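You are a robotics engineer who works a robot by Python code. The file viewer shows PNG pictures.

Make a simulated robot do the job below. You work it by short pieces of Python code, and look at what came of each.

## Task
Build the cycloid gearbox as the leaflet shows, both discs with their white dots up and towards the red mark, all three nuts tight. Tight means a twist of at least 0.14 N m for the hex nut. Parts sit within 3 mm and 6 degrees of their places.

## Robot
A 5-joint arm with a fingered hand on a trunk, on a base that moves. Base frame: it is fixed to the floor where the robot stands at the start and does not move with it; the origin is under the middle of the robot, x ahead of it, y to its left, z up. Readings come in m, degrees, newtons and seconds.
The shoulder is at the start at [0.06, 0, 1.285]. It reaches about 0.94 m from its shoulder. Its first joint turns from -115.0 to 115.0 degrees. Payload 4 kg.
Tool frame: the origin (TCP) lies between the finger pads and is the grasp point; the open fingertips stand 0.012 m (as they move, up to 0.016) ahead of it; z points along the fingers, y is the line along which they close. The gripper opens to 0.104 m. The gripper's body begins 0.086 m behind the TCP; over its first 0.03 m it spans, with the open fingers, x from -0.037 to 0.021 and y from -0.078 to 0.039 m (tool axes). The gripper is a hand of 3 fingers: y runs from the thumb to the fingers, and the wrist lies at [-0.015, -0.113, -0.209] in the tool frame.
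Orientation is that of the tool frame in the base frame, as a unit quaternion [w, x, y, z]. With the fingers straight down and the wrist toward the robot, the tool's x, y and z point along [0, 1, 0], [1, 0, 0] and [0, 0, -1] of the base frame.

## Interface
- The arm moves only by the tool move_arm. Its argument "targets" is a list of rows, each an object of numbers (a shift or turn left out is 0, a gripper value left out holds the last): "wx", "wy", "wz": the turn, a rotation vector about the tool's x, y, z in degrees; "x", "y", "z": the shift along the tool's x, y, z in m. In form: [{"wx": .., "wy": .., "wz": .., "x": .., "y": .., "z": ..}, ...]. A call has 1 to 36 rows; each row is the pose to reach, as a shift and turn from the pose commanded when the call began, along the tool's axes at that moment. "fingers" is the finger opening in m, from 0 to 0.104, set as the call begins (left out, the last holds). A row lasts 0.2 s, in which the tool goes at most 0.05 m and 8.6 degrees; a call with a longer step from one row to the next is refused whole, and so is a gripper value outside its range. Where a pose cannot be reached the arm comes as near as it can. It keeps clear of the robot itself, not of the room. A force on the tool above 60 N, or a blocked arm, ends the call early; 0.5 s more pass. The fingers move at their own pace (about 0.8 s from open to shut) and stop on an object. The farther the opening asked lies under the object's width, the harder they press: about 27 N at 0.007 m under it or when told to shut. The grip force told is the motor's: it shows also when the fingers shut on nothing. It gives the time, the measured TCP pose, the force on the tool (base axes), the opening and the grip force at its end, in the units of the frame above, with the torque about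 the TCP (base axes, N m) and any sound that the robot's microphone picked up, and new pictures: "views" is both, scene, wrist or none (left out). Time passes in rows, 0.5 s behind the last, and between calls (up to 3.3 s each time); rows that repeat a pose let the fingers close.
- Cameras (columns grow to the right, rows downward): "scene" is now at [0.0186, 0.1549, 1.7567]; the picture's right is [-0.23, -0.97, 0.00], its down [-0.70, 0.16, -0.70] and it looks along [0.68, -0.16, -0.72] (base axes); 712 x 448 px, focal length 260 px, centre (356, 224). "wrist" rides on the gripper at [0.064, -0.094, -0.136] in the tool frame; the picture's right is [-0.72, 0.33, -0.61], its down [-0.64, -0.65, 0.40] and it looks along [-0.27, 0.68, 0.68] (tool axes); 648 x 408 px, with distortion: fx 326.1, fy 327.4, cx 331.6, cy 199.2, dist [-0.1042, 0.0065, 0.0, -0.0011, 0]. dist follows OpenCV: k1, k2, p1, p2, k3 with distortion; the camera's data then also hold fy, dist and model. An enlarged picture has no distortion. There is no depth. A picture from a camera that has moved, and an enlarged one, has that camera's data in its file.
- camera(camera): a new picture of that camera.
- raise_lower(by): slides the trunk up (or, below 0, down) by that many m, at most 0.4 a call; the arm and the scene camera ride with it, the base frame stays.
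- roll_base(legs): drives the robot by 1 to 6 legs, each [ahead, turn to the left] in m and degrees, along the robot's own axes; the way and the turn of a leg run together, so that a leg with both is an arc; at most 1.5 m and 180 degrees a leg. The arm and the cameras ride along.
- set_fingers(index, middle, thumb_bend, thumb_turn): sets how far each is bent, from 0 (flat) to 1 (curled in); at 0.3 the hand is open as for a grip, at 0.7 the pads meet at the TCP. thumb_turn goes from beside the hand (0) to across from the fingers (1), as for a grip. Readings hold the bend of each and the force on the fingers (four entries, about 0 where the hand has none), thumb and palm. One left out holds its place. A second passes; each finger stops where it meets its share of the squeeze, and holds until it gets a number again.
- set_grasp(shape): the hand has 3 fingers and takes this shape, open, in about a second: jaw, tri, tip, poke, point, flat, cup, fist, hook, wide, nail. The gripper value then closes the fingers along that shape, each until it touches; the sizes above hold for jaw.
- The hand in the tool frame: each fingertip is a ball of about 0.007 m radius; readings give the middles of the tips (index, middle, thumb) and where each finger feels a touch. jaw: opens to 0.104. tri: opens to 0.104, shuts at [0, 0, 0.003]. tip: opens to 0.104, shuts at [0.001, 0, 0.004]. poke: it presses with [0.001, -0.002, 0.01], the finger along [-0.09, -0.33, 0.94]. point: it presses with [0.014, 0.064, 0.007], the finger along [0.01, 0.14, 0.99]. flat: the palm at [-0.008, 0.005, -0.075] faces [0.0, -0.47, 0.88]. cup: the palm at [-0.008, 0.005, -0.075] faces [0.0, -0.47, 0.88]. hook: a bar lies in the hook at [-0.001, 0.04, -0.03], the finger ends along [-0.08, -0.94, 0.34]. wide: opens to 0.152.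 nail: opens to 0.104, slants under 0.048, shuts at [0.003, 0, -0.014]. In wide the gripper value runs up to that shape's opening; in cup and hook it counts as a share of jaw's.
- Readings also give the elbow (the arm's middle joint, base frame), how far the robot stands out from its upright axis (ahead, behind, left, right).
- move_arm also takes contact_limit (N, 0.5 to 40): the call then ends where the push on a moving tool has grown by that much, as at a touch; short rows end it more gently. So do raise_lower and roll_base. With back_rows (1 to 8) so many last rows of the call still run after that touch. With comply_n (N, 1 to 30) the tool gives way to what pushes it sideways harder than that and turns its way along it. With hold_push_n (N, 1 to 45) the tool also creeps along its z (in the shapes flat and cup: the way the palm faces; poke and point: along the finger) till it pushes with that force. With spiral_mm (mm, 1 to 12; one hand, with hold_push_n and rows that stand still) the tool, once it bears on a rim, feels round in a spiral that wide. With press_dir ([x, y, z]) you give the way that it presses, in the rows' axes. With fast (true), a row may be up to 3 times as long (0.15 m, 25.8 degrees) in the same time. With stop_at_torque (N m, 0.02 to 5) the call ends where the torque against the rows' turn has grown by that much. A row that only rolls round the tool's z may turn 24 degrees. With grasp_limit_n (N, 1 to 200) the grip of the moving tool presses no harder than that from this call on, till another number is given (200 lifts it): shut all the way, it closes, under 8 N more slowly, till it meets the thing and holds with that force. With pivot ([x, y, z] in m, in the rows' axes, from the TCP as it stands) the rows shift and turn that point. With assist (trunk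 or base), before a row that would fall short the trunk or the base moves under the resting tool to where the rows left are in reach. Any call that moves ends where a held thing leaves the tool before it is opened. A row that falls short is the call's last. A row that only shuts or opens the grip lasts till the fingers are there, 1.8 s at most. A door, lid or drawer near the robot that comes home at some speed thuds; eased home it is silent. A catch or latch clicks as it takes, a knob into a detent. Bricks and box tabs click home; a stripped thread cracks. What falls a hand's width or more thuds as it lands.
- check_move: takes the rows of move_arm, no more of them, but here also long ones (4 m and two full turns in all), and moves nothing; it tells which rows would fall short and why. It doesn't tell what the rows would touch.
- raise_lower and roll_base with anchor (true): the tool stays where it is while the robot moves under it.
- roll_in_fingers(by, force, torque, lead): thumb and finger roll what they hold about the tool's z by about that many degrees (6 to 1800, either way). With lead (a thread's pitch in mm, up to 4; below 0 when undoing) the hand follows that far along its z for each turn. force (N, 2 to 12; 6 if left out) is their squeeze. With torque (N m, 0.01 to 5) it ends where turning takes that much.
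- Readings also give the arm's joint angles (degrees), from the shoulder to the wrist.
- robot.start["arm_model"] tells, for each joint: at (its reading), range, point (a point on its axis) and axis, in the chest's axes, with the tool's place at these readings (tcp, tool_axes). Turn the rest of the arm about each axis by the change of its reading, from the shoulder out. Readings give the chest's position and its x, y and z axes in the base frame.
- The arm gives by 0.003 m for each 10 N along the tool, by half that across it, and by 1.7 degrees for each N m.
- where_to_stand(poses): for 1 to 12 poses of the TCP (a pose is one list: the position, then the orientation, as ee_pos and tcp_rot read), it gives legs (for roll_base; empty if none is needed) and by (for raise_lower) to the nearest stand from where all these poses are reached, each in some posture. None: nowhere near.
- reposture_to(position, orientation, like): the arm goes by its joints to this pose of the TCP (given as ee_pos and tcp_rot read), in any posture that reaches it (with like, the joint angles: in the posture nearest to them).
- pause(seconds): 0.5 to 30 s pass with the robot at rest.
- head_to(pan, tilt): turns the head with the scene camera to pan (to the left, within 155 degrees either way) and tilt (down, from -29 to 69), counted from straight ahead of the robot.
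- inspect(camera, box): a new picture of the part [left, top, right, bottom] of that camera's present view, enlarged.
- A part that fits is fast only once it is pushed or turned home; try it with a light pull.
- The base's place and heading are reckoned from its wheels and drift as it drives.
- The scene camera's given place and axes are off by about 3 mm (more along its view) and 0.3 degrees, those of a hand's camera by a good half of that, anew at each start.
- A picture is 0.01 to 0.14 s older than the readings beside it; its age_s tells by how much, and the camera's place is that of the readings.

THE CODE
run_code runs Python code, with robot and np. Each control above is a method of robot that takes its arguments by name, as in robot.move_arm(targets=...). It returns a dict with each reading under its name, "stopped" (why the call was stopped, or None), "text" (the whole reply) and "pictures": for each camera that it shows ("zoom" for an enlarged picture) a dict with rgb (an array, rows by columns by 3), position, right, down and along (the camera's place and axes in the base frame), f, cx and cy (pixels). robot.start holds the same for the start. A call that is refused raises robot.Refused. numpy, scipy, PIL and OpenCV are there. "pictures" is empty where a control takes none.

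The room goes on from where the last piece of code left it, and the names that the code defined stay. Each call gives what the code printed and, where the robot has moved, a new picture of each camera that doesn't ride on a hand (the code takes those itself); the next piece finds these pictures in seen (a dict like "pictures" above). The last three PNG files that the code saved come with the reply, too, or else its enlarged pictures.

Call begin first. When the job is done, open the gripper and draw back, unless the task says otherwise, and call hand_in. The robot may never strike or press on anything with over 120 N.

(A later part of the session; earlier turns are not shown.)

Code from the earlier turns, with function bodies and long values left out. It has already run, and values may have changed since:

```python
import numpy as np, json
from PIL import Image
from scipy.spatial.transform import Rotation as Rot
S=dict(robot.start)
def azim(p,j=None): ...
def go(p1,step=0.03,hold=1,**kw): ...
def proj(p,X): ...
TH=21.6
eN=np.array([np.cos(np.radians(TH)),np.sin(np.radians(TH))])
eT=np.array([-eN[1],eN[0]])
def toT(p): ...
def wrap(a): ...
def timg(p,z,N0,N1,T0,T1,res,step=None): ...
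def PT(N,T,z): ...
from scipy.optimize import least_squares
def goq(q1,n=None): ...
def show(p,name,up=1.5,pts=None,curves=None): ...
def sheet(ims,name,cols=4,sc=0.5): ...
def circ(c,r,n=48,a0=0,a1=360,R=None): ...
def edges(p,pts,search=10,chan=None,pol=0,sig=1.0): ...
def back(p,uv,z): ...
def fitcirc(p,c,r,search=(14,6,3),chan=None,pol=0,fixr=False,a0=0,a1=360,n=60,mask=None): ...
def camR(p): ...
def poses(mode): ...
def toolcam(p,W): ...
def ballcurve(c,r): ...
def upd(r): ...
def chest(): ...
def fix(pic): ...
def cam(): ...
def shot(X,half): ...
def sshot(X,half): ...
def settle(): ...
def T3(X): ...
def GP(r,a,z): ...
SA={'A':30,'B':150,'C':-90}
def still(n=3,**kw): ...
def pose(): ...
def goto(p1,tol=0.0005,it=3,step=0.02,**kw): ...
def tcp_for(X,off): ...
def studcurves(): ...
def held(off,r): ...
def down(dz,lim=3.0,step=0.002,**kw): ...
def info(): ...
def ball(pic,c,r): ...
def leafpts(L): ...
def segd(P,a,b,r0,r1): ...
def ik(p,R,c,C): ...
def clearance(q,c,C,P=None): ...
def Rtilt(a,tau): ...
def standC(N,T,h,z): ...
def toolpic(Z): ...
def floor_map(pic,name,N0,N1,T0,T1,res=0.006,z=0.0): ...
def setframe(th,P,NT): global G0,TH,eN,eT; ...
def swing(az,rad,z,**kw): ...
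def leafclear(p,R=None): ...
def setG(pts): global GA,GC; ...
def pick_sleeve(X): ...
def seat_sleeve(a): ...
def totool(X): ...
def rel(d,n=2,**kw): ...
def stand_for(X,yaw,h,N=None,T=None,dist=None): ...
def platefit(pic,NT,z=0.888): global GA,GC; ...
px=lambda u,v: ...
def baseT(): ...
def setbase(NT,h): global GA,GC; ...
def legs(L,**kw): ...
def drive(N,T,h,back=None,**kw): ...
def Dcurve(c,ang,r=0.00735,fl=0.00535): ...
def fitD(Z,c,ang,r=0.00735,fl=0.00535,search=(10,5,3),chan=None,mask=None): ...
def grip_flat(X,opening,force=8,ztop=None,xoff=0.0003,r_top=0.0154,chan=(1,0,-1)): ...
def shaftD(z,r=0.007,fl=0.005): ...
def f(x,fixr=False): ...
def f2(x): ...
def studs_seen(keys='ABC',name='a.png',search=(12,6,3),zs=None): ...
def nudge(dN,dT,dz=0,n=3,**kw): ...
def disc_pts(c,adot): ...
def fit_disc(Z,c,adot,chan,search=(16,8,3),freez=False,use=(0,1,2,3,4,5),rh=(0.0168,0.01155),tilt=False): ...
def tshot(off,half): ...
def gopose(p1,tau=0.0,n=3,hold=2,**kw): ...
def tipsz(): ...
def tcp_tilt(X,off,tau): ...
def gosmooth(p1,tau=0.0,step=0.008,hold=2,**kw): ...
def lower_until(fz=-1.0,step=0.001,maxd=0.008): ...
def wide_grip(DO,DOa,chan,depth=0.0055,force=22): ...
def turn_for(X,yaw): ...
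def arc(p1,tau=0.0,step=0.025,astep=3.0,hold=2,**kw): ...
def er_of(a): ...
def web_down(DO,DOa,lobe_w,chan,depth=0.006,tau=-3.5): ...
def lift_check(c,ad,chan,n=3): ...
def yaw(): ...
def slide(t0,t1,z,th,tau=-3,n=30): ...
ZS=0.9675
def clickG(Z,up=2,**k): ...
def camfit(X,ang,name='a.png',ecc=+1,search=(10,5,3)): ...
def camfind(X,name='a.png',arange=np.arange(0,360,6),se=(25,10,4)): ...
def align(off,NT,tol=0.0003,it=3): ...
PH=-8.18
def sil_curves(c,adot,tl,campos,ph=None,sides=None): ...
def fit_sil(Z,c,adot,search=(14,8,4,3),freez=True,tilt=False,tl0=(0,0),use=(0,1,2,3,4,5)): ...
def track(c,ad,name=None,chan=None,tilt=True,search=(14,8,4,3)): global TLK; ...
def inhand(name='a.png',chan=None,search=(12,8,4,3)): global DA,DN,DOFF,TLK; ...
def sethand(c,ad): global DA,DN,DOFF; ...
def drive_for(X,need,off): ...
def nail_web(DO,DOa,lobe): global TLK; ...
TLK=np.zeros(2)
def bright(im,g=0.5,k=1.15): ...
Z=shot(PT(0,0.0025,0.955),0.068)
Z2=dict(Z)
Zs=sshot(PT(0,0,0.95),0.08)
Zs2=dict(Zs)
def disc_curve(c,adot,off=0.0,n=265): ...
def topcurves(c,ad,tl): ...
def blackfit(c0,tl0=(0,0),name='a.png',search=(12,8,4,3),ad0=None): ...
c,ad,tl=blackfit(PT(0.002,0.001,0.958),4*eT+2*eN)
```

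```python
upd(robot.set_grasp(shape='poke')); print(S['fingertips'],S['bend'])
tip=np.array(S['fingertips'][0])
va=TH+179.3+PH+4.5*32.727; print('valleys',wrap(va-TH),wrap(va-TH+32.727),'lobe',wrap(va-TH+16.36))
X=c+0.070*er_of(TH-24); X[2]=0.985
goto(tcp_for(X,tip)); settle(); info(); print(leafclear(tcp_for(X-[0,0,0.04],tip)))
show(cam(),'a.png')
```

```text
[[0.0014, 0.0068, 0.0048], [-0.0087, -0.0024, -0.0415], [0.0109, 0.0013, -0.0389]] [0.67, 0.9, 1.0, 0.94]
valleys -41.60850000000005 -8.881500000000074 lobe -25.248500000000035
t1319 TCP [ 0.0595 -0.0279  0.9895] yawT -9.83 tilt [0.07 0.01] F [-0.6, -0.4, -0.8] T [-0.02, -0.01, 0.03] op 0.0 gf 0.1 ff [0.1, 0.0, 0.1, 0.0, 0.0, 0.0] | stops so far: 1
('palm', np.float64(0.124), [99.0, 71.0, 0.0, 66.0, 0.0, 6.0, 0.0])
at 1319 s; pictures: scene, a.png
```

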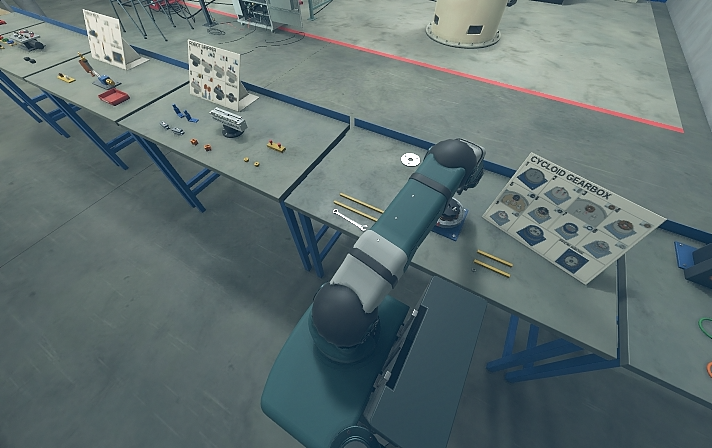

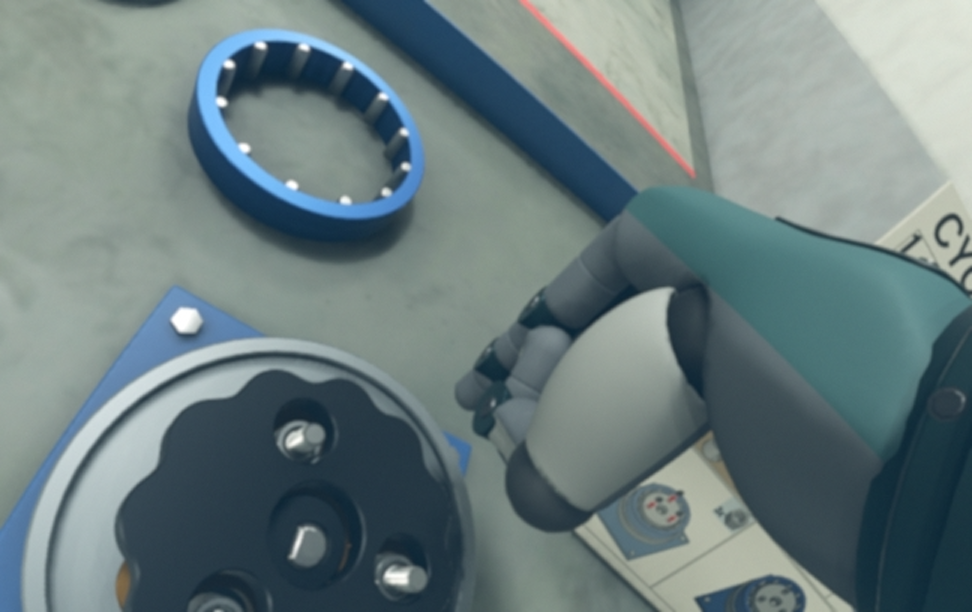

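```python
X=c+0.069*er_of(va); X[2]=0.962
goto(tcp_for(X,tip)); r=down(0.0145,lim=2,step=0.002); info(); print(tipsz())
def push(dirv,dist,lim,step=0.001):
    p,R=pose(); n=int(np.ceil(dist/step)); d=R.T@(np.array(dirv)*dist)
    return upd(robot.move_arm(targets=[dict(zip('xyz',map(float,d*k/n))) for k in range(1,n+1)],contact_limit=lim))
if not r['stopped']:
    r=push(er_of(va+180+5),0.014,6.0); info(); p,R=pose(); print(T3(p+R@tip),np.linalg.norm((p+R@tip-c)[:2]))
    show(cam(),'a.png')
```

```text
t1324 TCP [ 0.0478 -0.0453  0.9511] yawT -11.41 tilt [ 0.04 -0.32] F [-0.9, -0.5, -0.1] T [0.0, 0.02, 0.03] op 0.0 gf 0.1 ff [0.0, 0.1, 0.1, 0.1, 0.0, 0.0] | stops so far: 1
[0.9481, 0.998, 0.9927]
t1328 TCP [ 0.0385 -0.0372  0.952 ] yawT -11.28 tilt [ 0.29 -0.24] F [2.6, -1.2, 1.2] T [-0.01, -0.02, 0.01] op 0.0 gf 0.1 ff [2.5, 0.0, 0.0, 0.0, 0.0, 0.0] | stops so far: 1
[ 0.0455 -0.0372  0.9472] 0.05648465884507807
at 1328 s; pictures: scene, a.png
```

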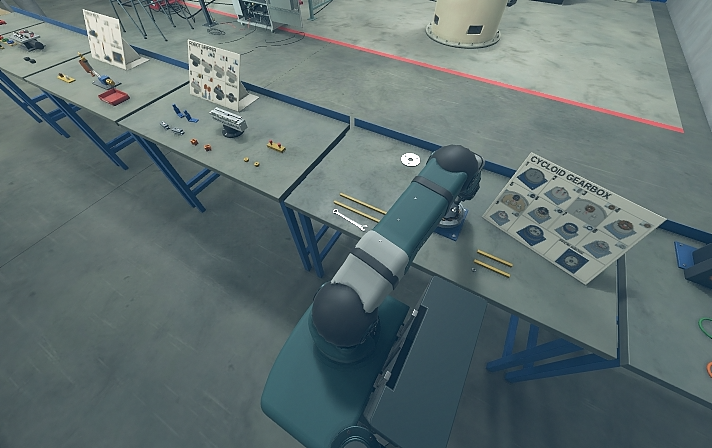

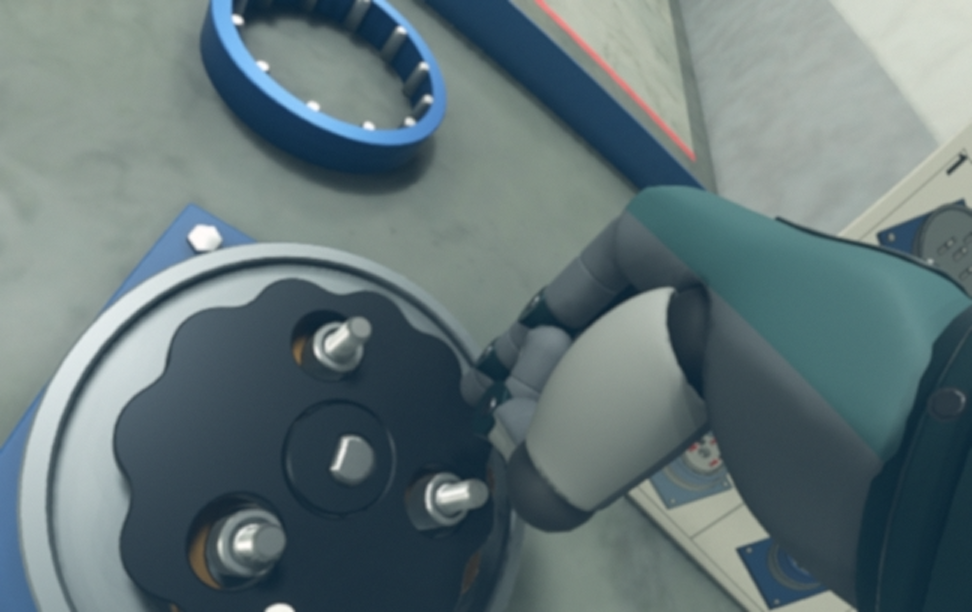

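```python
p,R=pose(); go(p+0.006*er_of(va),hold=0); go(p+0.006*er_of(va)+[0,0,0.04],hold=0); go(PT(0.03,-0.03,1.04),hold=2); settle()
c,ad,tl=blackfit(PT(0,0.0025,0.9495),name='a.png')
o=studs_seen('ABC','c.png')
arc(PT(0.10,0.07,1.06)); print(S['joint angles']); settle(); info()
Z=shot(PT(0.223,0.083,0.90),0.09); show(Z,'b.png',up=2)
```

```text
[-0.0017  0.0033  0.9489] dot 179.26 tilt about N,T 0.15 0.08 0.1
A dN,dT mm [-0.6   0.28] res 0.092
B dN,dT mm [-0.27  0.16] res 0.128
C dN,dT mm [-0.93  0.48] res 0.036
[91.2, 63.7, 0.0, 60.0, 0.0, 19.5, -0.3]
t1334 TCP [0.1028 0.068  1.0588] yawT -1.76 tilt [-0.1  -0.18] F [-0.7, 0.0, -0.2] T [-0.02, 0.02, -0.01] op 0.0 gf 0.0 ff [0.0, 0.1, 0.0, 0.0, 0.0, 0.0] | stops so far: 1
at 1334 s; pictures: scene, a.png, c.png, b.png
```

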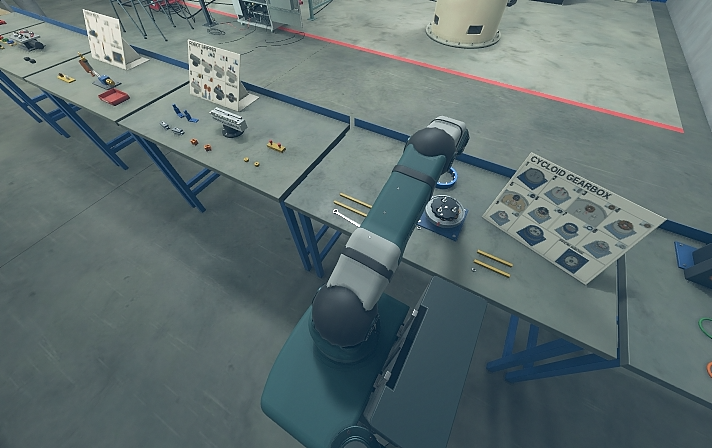

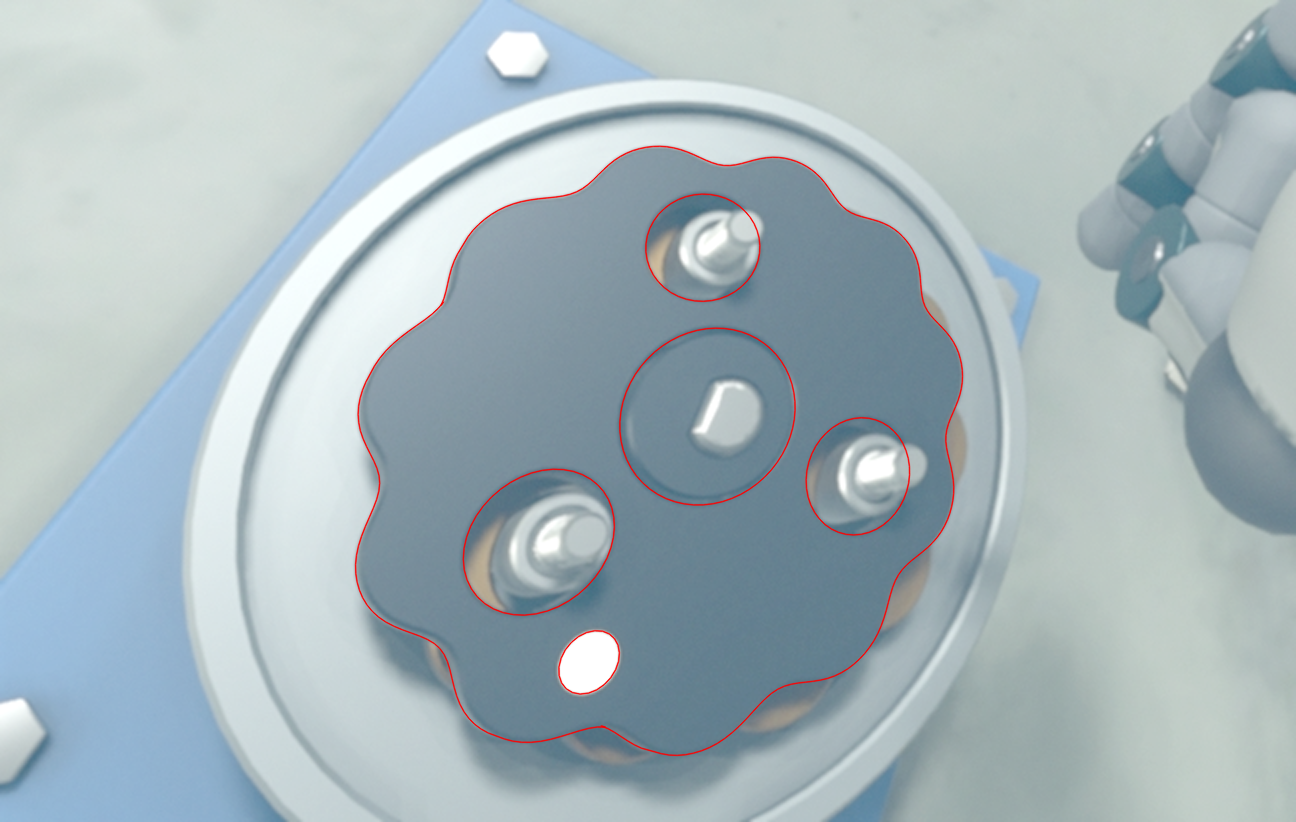

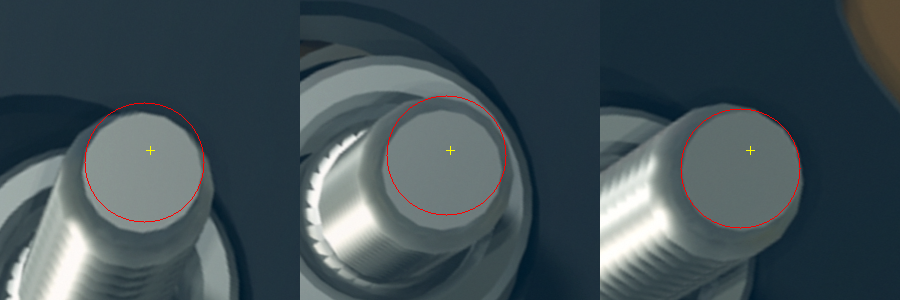

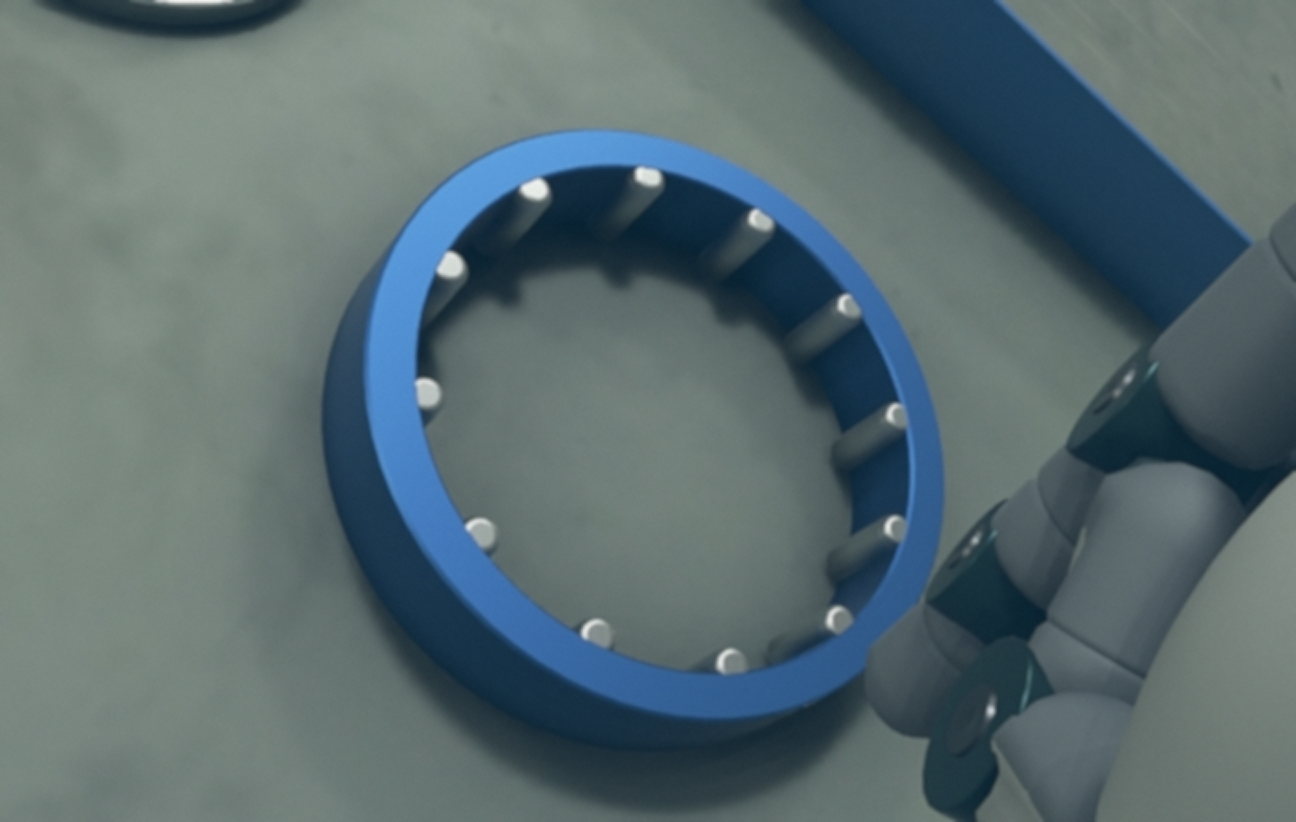

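```python
arc(PT(-0.1,0.07,1.1)); swing(-10,0.45,1.1); upd(robot.head_to(pan=0,tilt=55))
drive(-0.58,0.132,0); upd(robot.set_grasp(shape='tri'))
arc(PT(0.0,-0.0,1.04)); settle(); info()
Z=shot(PT(0,0,0.955),0.06); show(Z,'a.png',up=2,curves=[circ(GP(0.034,a,ZS),0.003) for a in SA.values()])
```

```text
legs [[0.0, -30.298], [0.133, 0.0], [0.0, -58.973]] odo [-0.5809  0.1303] -2.49 cmd [-0.58   0.132] -0.0 None
t1352 TCP [-5.0000e-04  0.0000e+00  1.0404e+00] yawT -15.80 tilt [-0.   -0.13] F [-0.7, 0.7, -0.7] T [0.04, -0.04, 0.02] op 0.097 gf 0.0 ff [0.0, 0.0, 0.0, 0.0, 0.1, 0.0] | stops so far: 1
at 1352 s; pictures: scene, a.png
```

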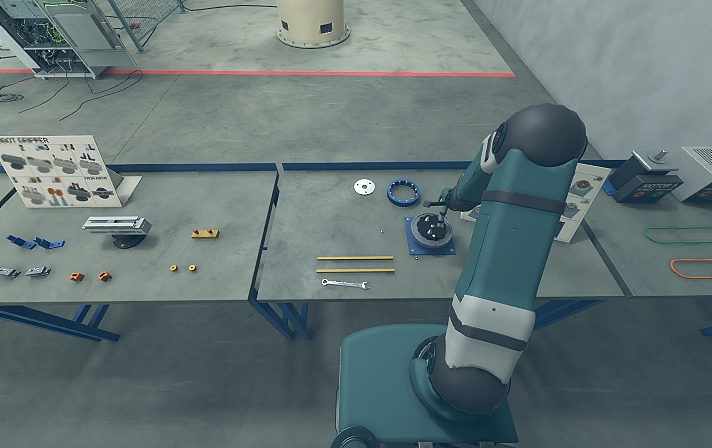

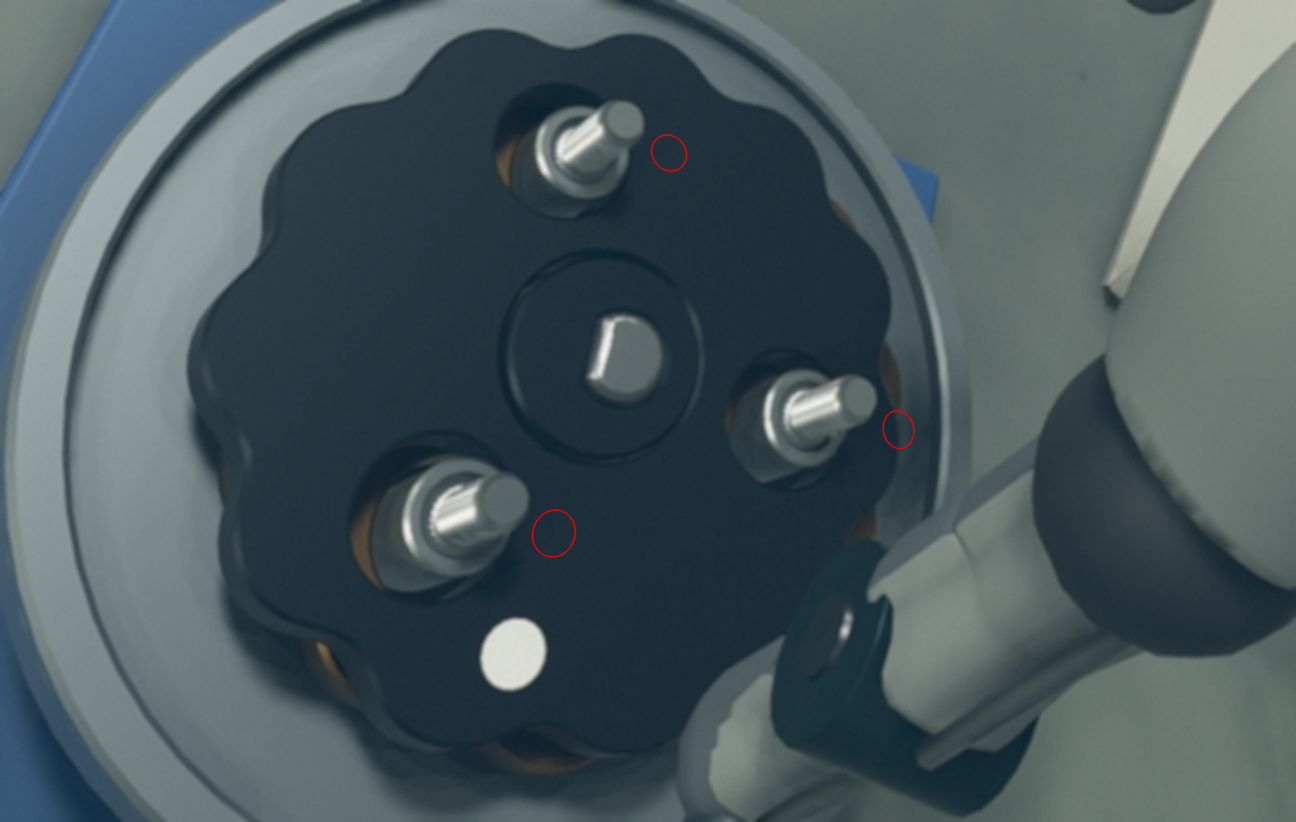

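```python
clickG(Z,A=(623,120),B=(504,498),C=(856,399))
arc(PT(0.0,-0.0,1.0)); settle()
o=studs_seen('ABC','c.png'); setG(o); print(baseT(), wrap(azim(PT(0,0,1))-TH), wrap(azim(PT(0.223,0.083,1))-TH))
g=PT(0.22,0.075,1.02); print(leafclear(g),leafclear(PT(0.223,0.083,0.9)))
arc(PT(0.02,0.02,1.03)); arc(g); settle(); info(); print(S['joint angles'])
Z=shot(PT(0.223,0.083,0.90),0.085); show(Z,'a.png',up=2); Image.fromarray(timg(Z,0.910,0.14,0.305,0.0,0.165,0.0002,0.01)).save('b.png')
```

```text
shift mm [0.85 8.95] dth 0.34 scale 0.9924
A dN,dT mm [-0.43  0.38] res 0.075
B dN,dT mm [0.21 0.17] res 0.12
C dN,dT mm [0.3  0.57] res 0.12
shift mm [-0.04  0.37] dth 0.34 scale 0.9916
(array([-0.58082433,  0.12955949]), np.float64(-0.6097400459119626)) -15.515706846222741 -4.693727764072889
('wrist', np.float64(0.216), [5.0, 67.0, 0.0, 61.0, 0.0, 15.0, 0.0]) ('wrist', np.float64(0.201), [4.0, 84.0, 0.0, 48.0, 0.0, 11.0, 0.0])
t1361 TCP [0.2205 0.0745 1.0199] yawT -5.41 tilt [ 0.07 -0.06] F [0.8, -0.5, 0.4] T [0.0, -0.01, 0.03] op 0.097 gf 0.1 ff [0.1, 0.0, 0.0, 0.0, 0.0, 0.1] | stops so far: 1
[4.7, 66.9, 0.0, 60.9, 0.0, 15.3, 0.1]
at 1361 s; pictures: scene, c.png, a.png, b.png
```

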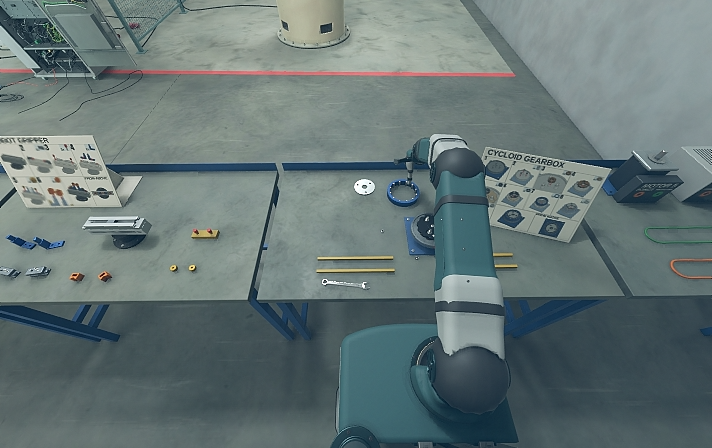

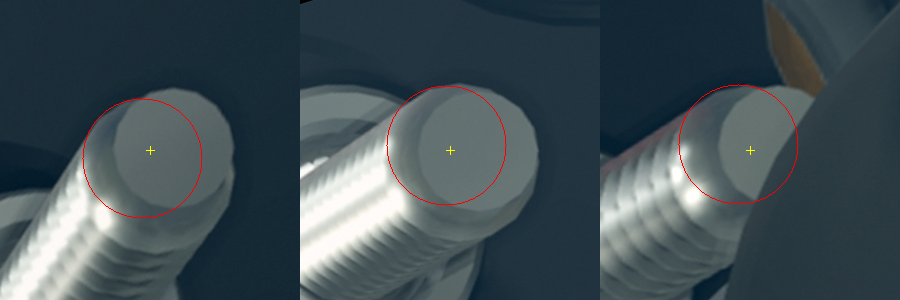

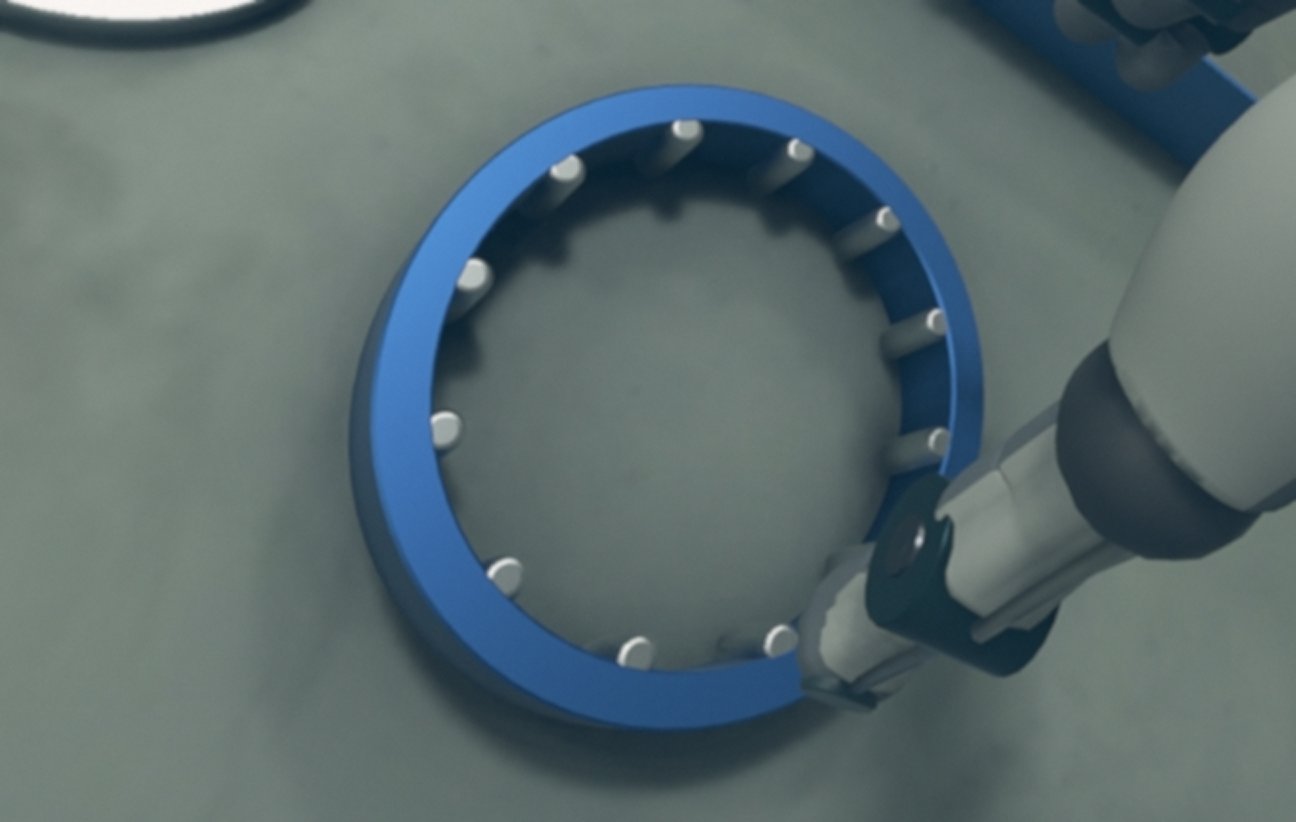

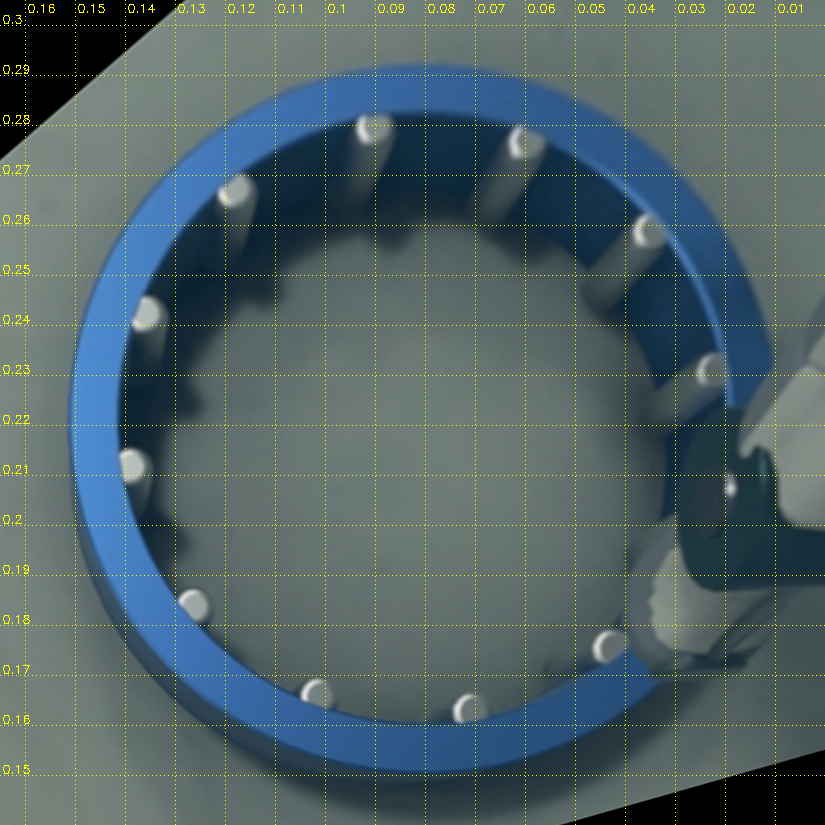

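```python
Z1=Z
arc(PT(0.17,0.10,0.985)); settle(); Z2=shot(PT(0.222,0.081,0.90),0.085)
BL=(-1,0,1)
def ringfit0(Zs,c,ro,ri):
    c=np.array(c,float)
    for se in (14,8,4,3):
        E=[]
        for Z in Zs:
            for r_ in (ro,ri):
                cv=circ(c,r_,140); uv,w=edges(Z,cv,se,(-0.5,0.3,1),pol=(-1 if r_==ro else 1)*1); u0=proj(Z,cv); t=np.gradient(u0,axis=0); t/=np.linalg.norm(t,axis=1,keepdims=True)
                E.append((Z,r_==ro,uv,np.stack([-t[:,1],t[:,0]],1),w>0.3*np.median(w[w>0])))
        f=lambda x:np.concatenate([((proj(Z,circ(x[:3],x[3] if o else x[4],140))-uv)*n).sum(1)[ok] for Z,o,uv,n,ok in E])
        s=least_squares(f,np.r_[c,ro,ri],loss='cauchy',f_scale=0.7,x_scale=1e-3); c=s.x[:3]; ro,ri=s.x[3:]
    return c,ro,ri,np.median(np.abs(s.fun))
RC,ro,ri,e=ringfit0([Z1,Z2],PT(0.2215,0.0805,0.908),0.0712,0.0615); print(T3(RC),ro,ri,e)
show(Z2,'a.png',up=2,curves=[circ(RC,ro,100),circ(RC,ri,100),circ(np.r_[RC[:2],0.881],ro,100)])
Image.fromarray(timg(Z1,RC[2]-0.002,0.14,0.305,0.0,0.165,0.0002,0.01)).save('b.png')
Image.fromarray(timg(Z2,RC[2]-0.002,0.14,0.305,0.0,0.165,0.0002,0.01)).save('c.png')
```

```text
[0.2207 0.0817 0.9122] 0.07014563468590572 0.060694619605439384 0.6877956960317488
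at 1365 s; pictures: scene, a.png, b.png, c.png
```

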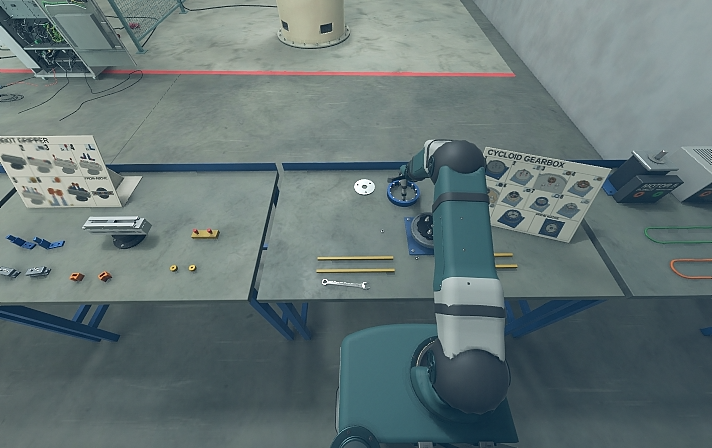

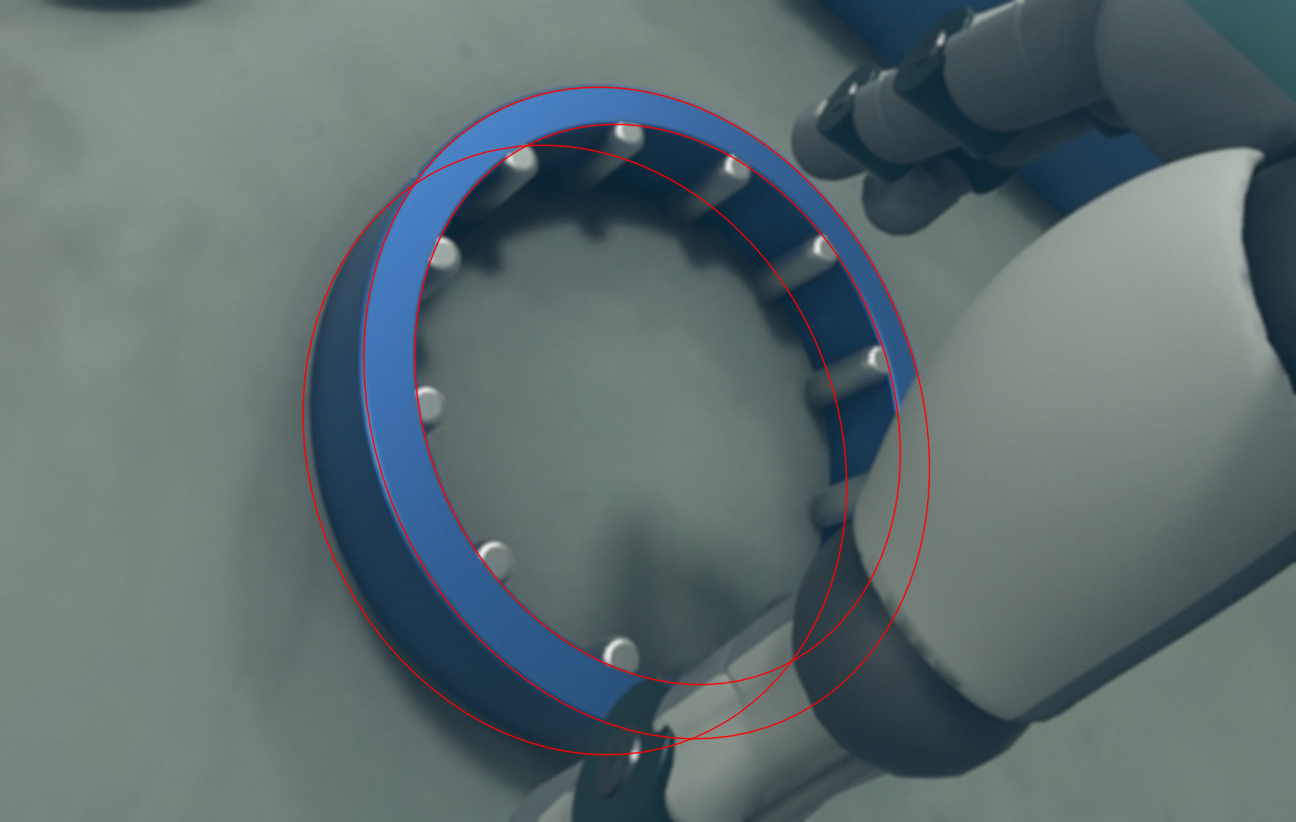

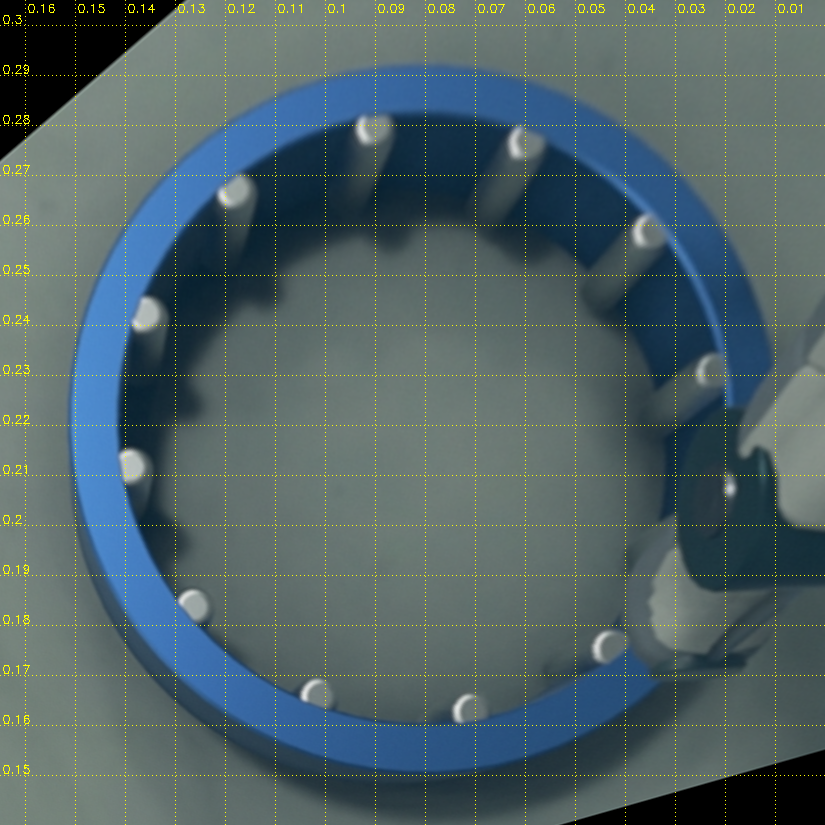

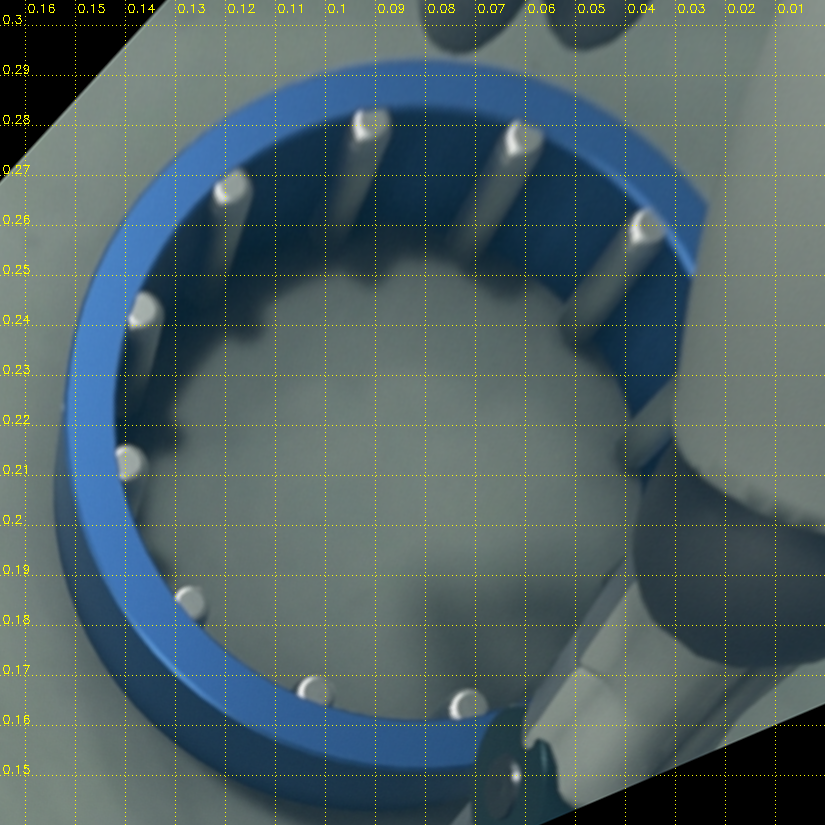

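```python
RO,RI,RP,rp=0.0716,0.0620,0.060,0.0031
def ring_curves(c,ph,tl,dzp=-0.0005):
    cv=[circ([0,0,0],RO,140),circ([0,0,0],RI,140)[::-1]]
    for k in range(12):
        a=ph+30*k; cv.append(circ(RP*er_of(a)+[0,0,dzp],rp,14,a+70,a+290))
    Rm=Rot.from_rotvec([tl[0],tl[1],0]).as_matrix(); return [P@Rm.T+c for P in cv]
def fit_ring(Z,c,ph,search=(14,8,4,3),tilt=True,tl0=(0,0),freez=True):
    c=np.array(c,float); tl=np.radians(np.array(tl0,float))
    for se in search:
        cv=ring_curves(c,ph,tl); E=[];Nn=[];Wt=[]
        for i,P in enumerate(cv):
            uv,w=edges(Z,P,se if i<2 else min(se,8),(-0.7,0,1) if i<2 else (1,0,0),pol=-1); u0=proj(Z,P); t=np.gradient(u0,axis=0); t/=np.linalg.norm(t,axis=1,keepdims=True)
            E.append(uv);Nn.append(np.stack([-t[:,1],t[:,0]],1));Wt.append(w)
        E=np.vstack(E);Nn=np.vstack(Nn);Wt=np.concatenate(Wt); ok=Wt>0.35*np.median(Wt[Wt>0]); z0=c[2]; tl_=tl.copy()
        def f(x):
            u=proj(Z,np.vstack(ring_curves(np.r_[x[:2],x[2] if freez else z0],x[3],x[4:] if tilt else tl_))); return np.r_[((u-E)*Nn).sum(1)[ok],(x[2]-z0)*10,(x[4:]-tl_)*0.1]
        s=least_squares(f,np.r_[c,ph,tl],loss='cauchy',f_scale=1.0 if se>4 else 0.6,x_scale=[1e-3,1e-3,1e-3,1,.01,.01]); c=np.r_[s.x[:2],s.x[2] if freez else z0]; ph=s.x[3]; tl=s.x[4:] if tilt else tl
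    return c,ph,float(np.median(np.abs(s.fun))),ring_curves(c,ph,tl),np.degrees(tl)
def rtrack(c,ph,name='a.png',tilt=True,search=(14,8,4,3),Z=None):
    global TLK
    Z=Z or shot(c,0.085); c,ph,e,cv,tl=fit_ring(Z,c,ph,search,tilt,TLK if tilt else (0,0)); TLK=tl
    print('   ring',totool(c).round(4),T3(c),'pins',round(wrap(ph-TH),2),round(e,2),'tilt N,T',round(tl@eN,2),round(tl@eT,2))
    if name: show(Z,name,up=2,curves=cv)
    return c,ph
TLK=np.zeros(2)
rtrack(PT(0.2225,0.080,0.907),TH+9.5,'b.png',Z=Z1)
RC,RA=rtrack(PT(0.2225,0.080,0.907),TH+9.5,'c.png',Z=Z2)
still(3,fingers=0.07); print(S['fingertips'])
g=tcp_for(np.r_[RC[:2],0.925],[0,0.0015,0.003]); goto(g); settle(); info()
RC,RA=rtrack(RC,RA,'a.png',tilt=False)
```

```text
ring [-0.0175  0.0516  0.0801] [0.2226 0.0796 0.9066] pins 9.11 0.43 tilt N,T 0.06 -0.09
   ring [-0.0169  0.0528  0.079 ] [0.2238 0.08   0.9078] pins 9.03 0.38 tilt N,T 0.07 -0.12
[[0.0079, 0.0425, 0.0042], [-0.0084, 0.0433, 0.0035], [0.0009, -0.0431, 0.0032]]
t1372 TCP [0.2222 0.0797 0.9274] yawT -4.77 tilt [-0.13 -0.32] F [-0.6, -0.6, -0.9] T [0.02, -0.01, 0.02] op 0.0695 gf 0.0 ff [0.0, 0.1, 0.0, 0.0, 0.1, 0.0] | stops so far: 1
   ring [0.0002 0.0007 0.0198] [0.2228 0.0797 0.9076] pins 8.87 0.48 tilt N,T 0.0 0.0
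at 1372 s; pictures: scene, b.png, c.png, a.png
```

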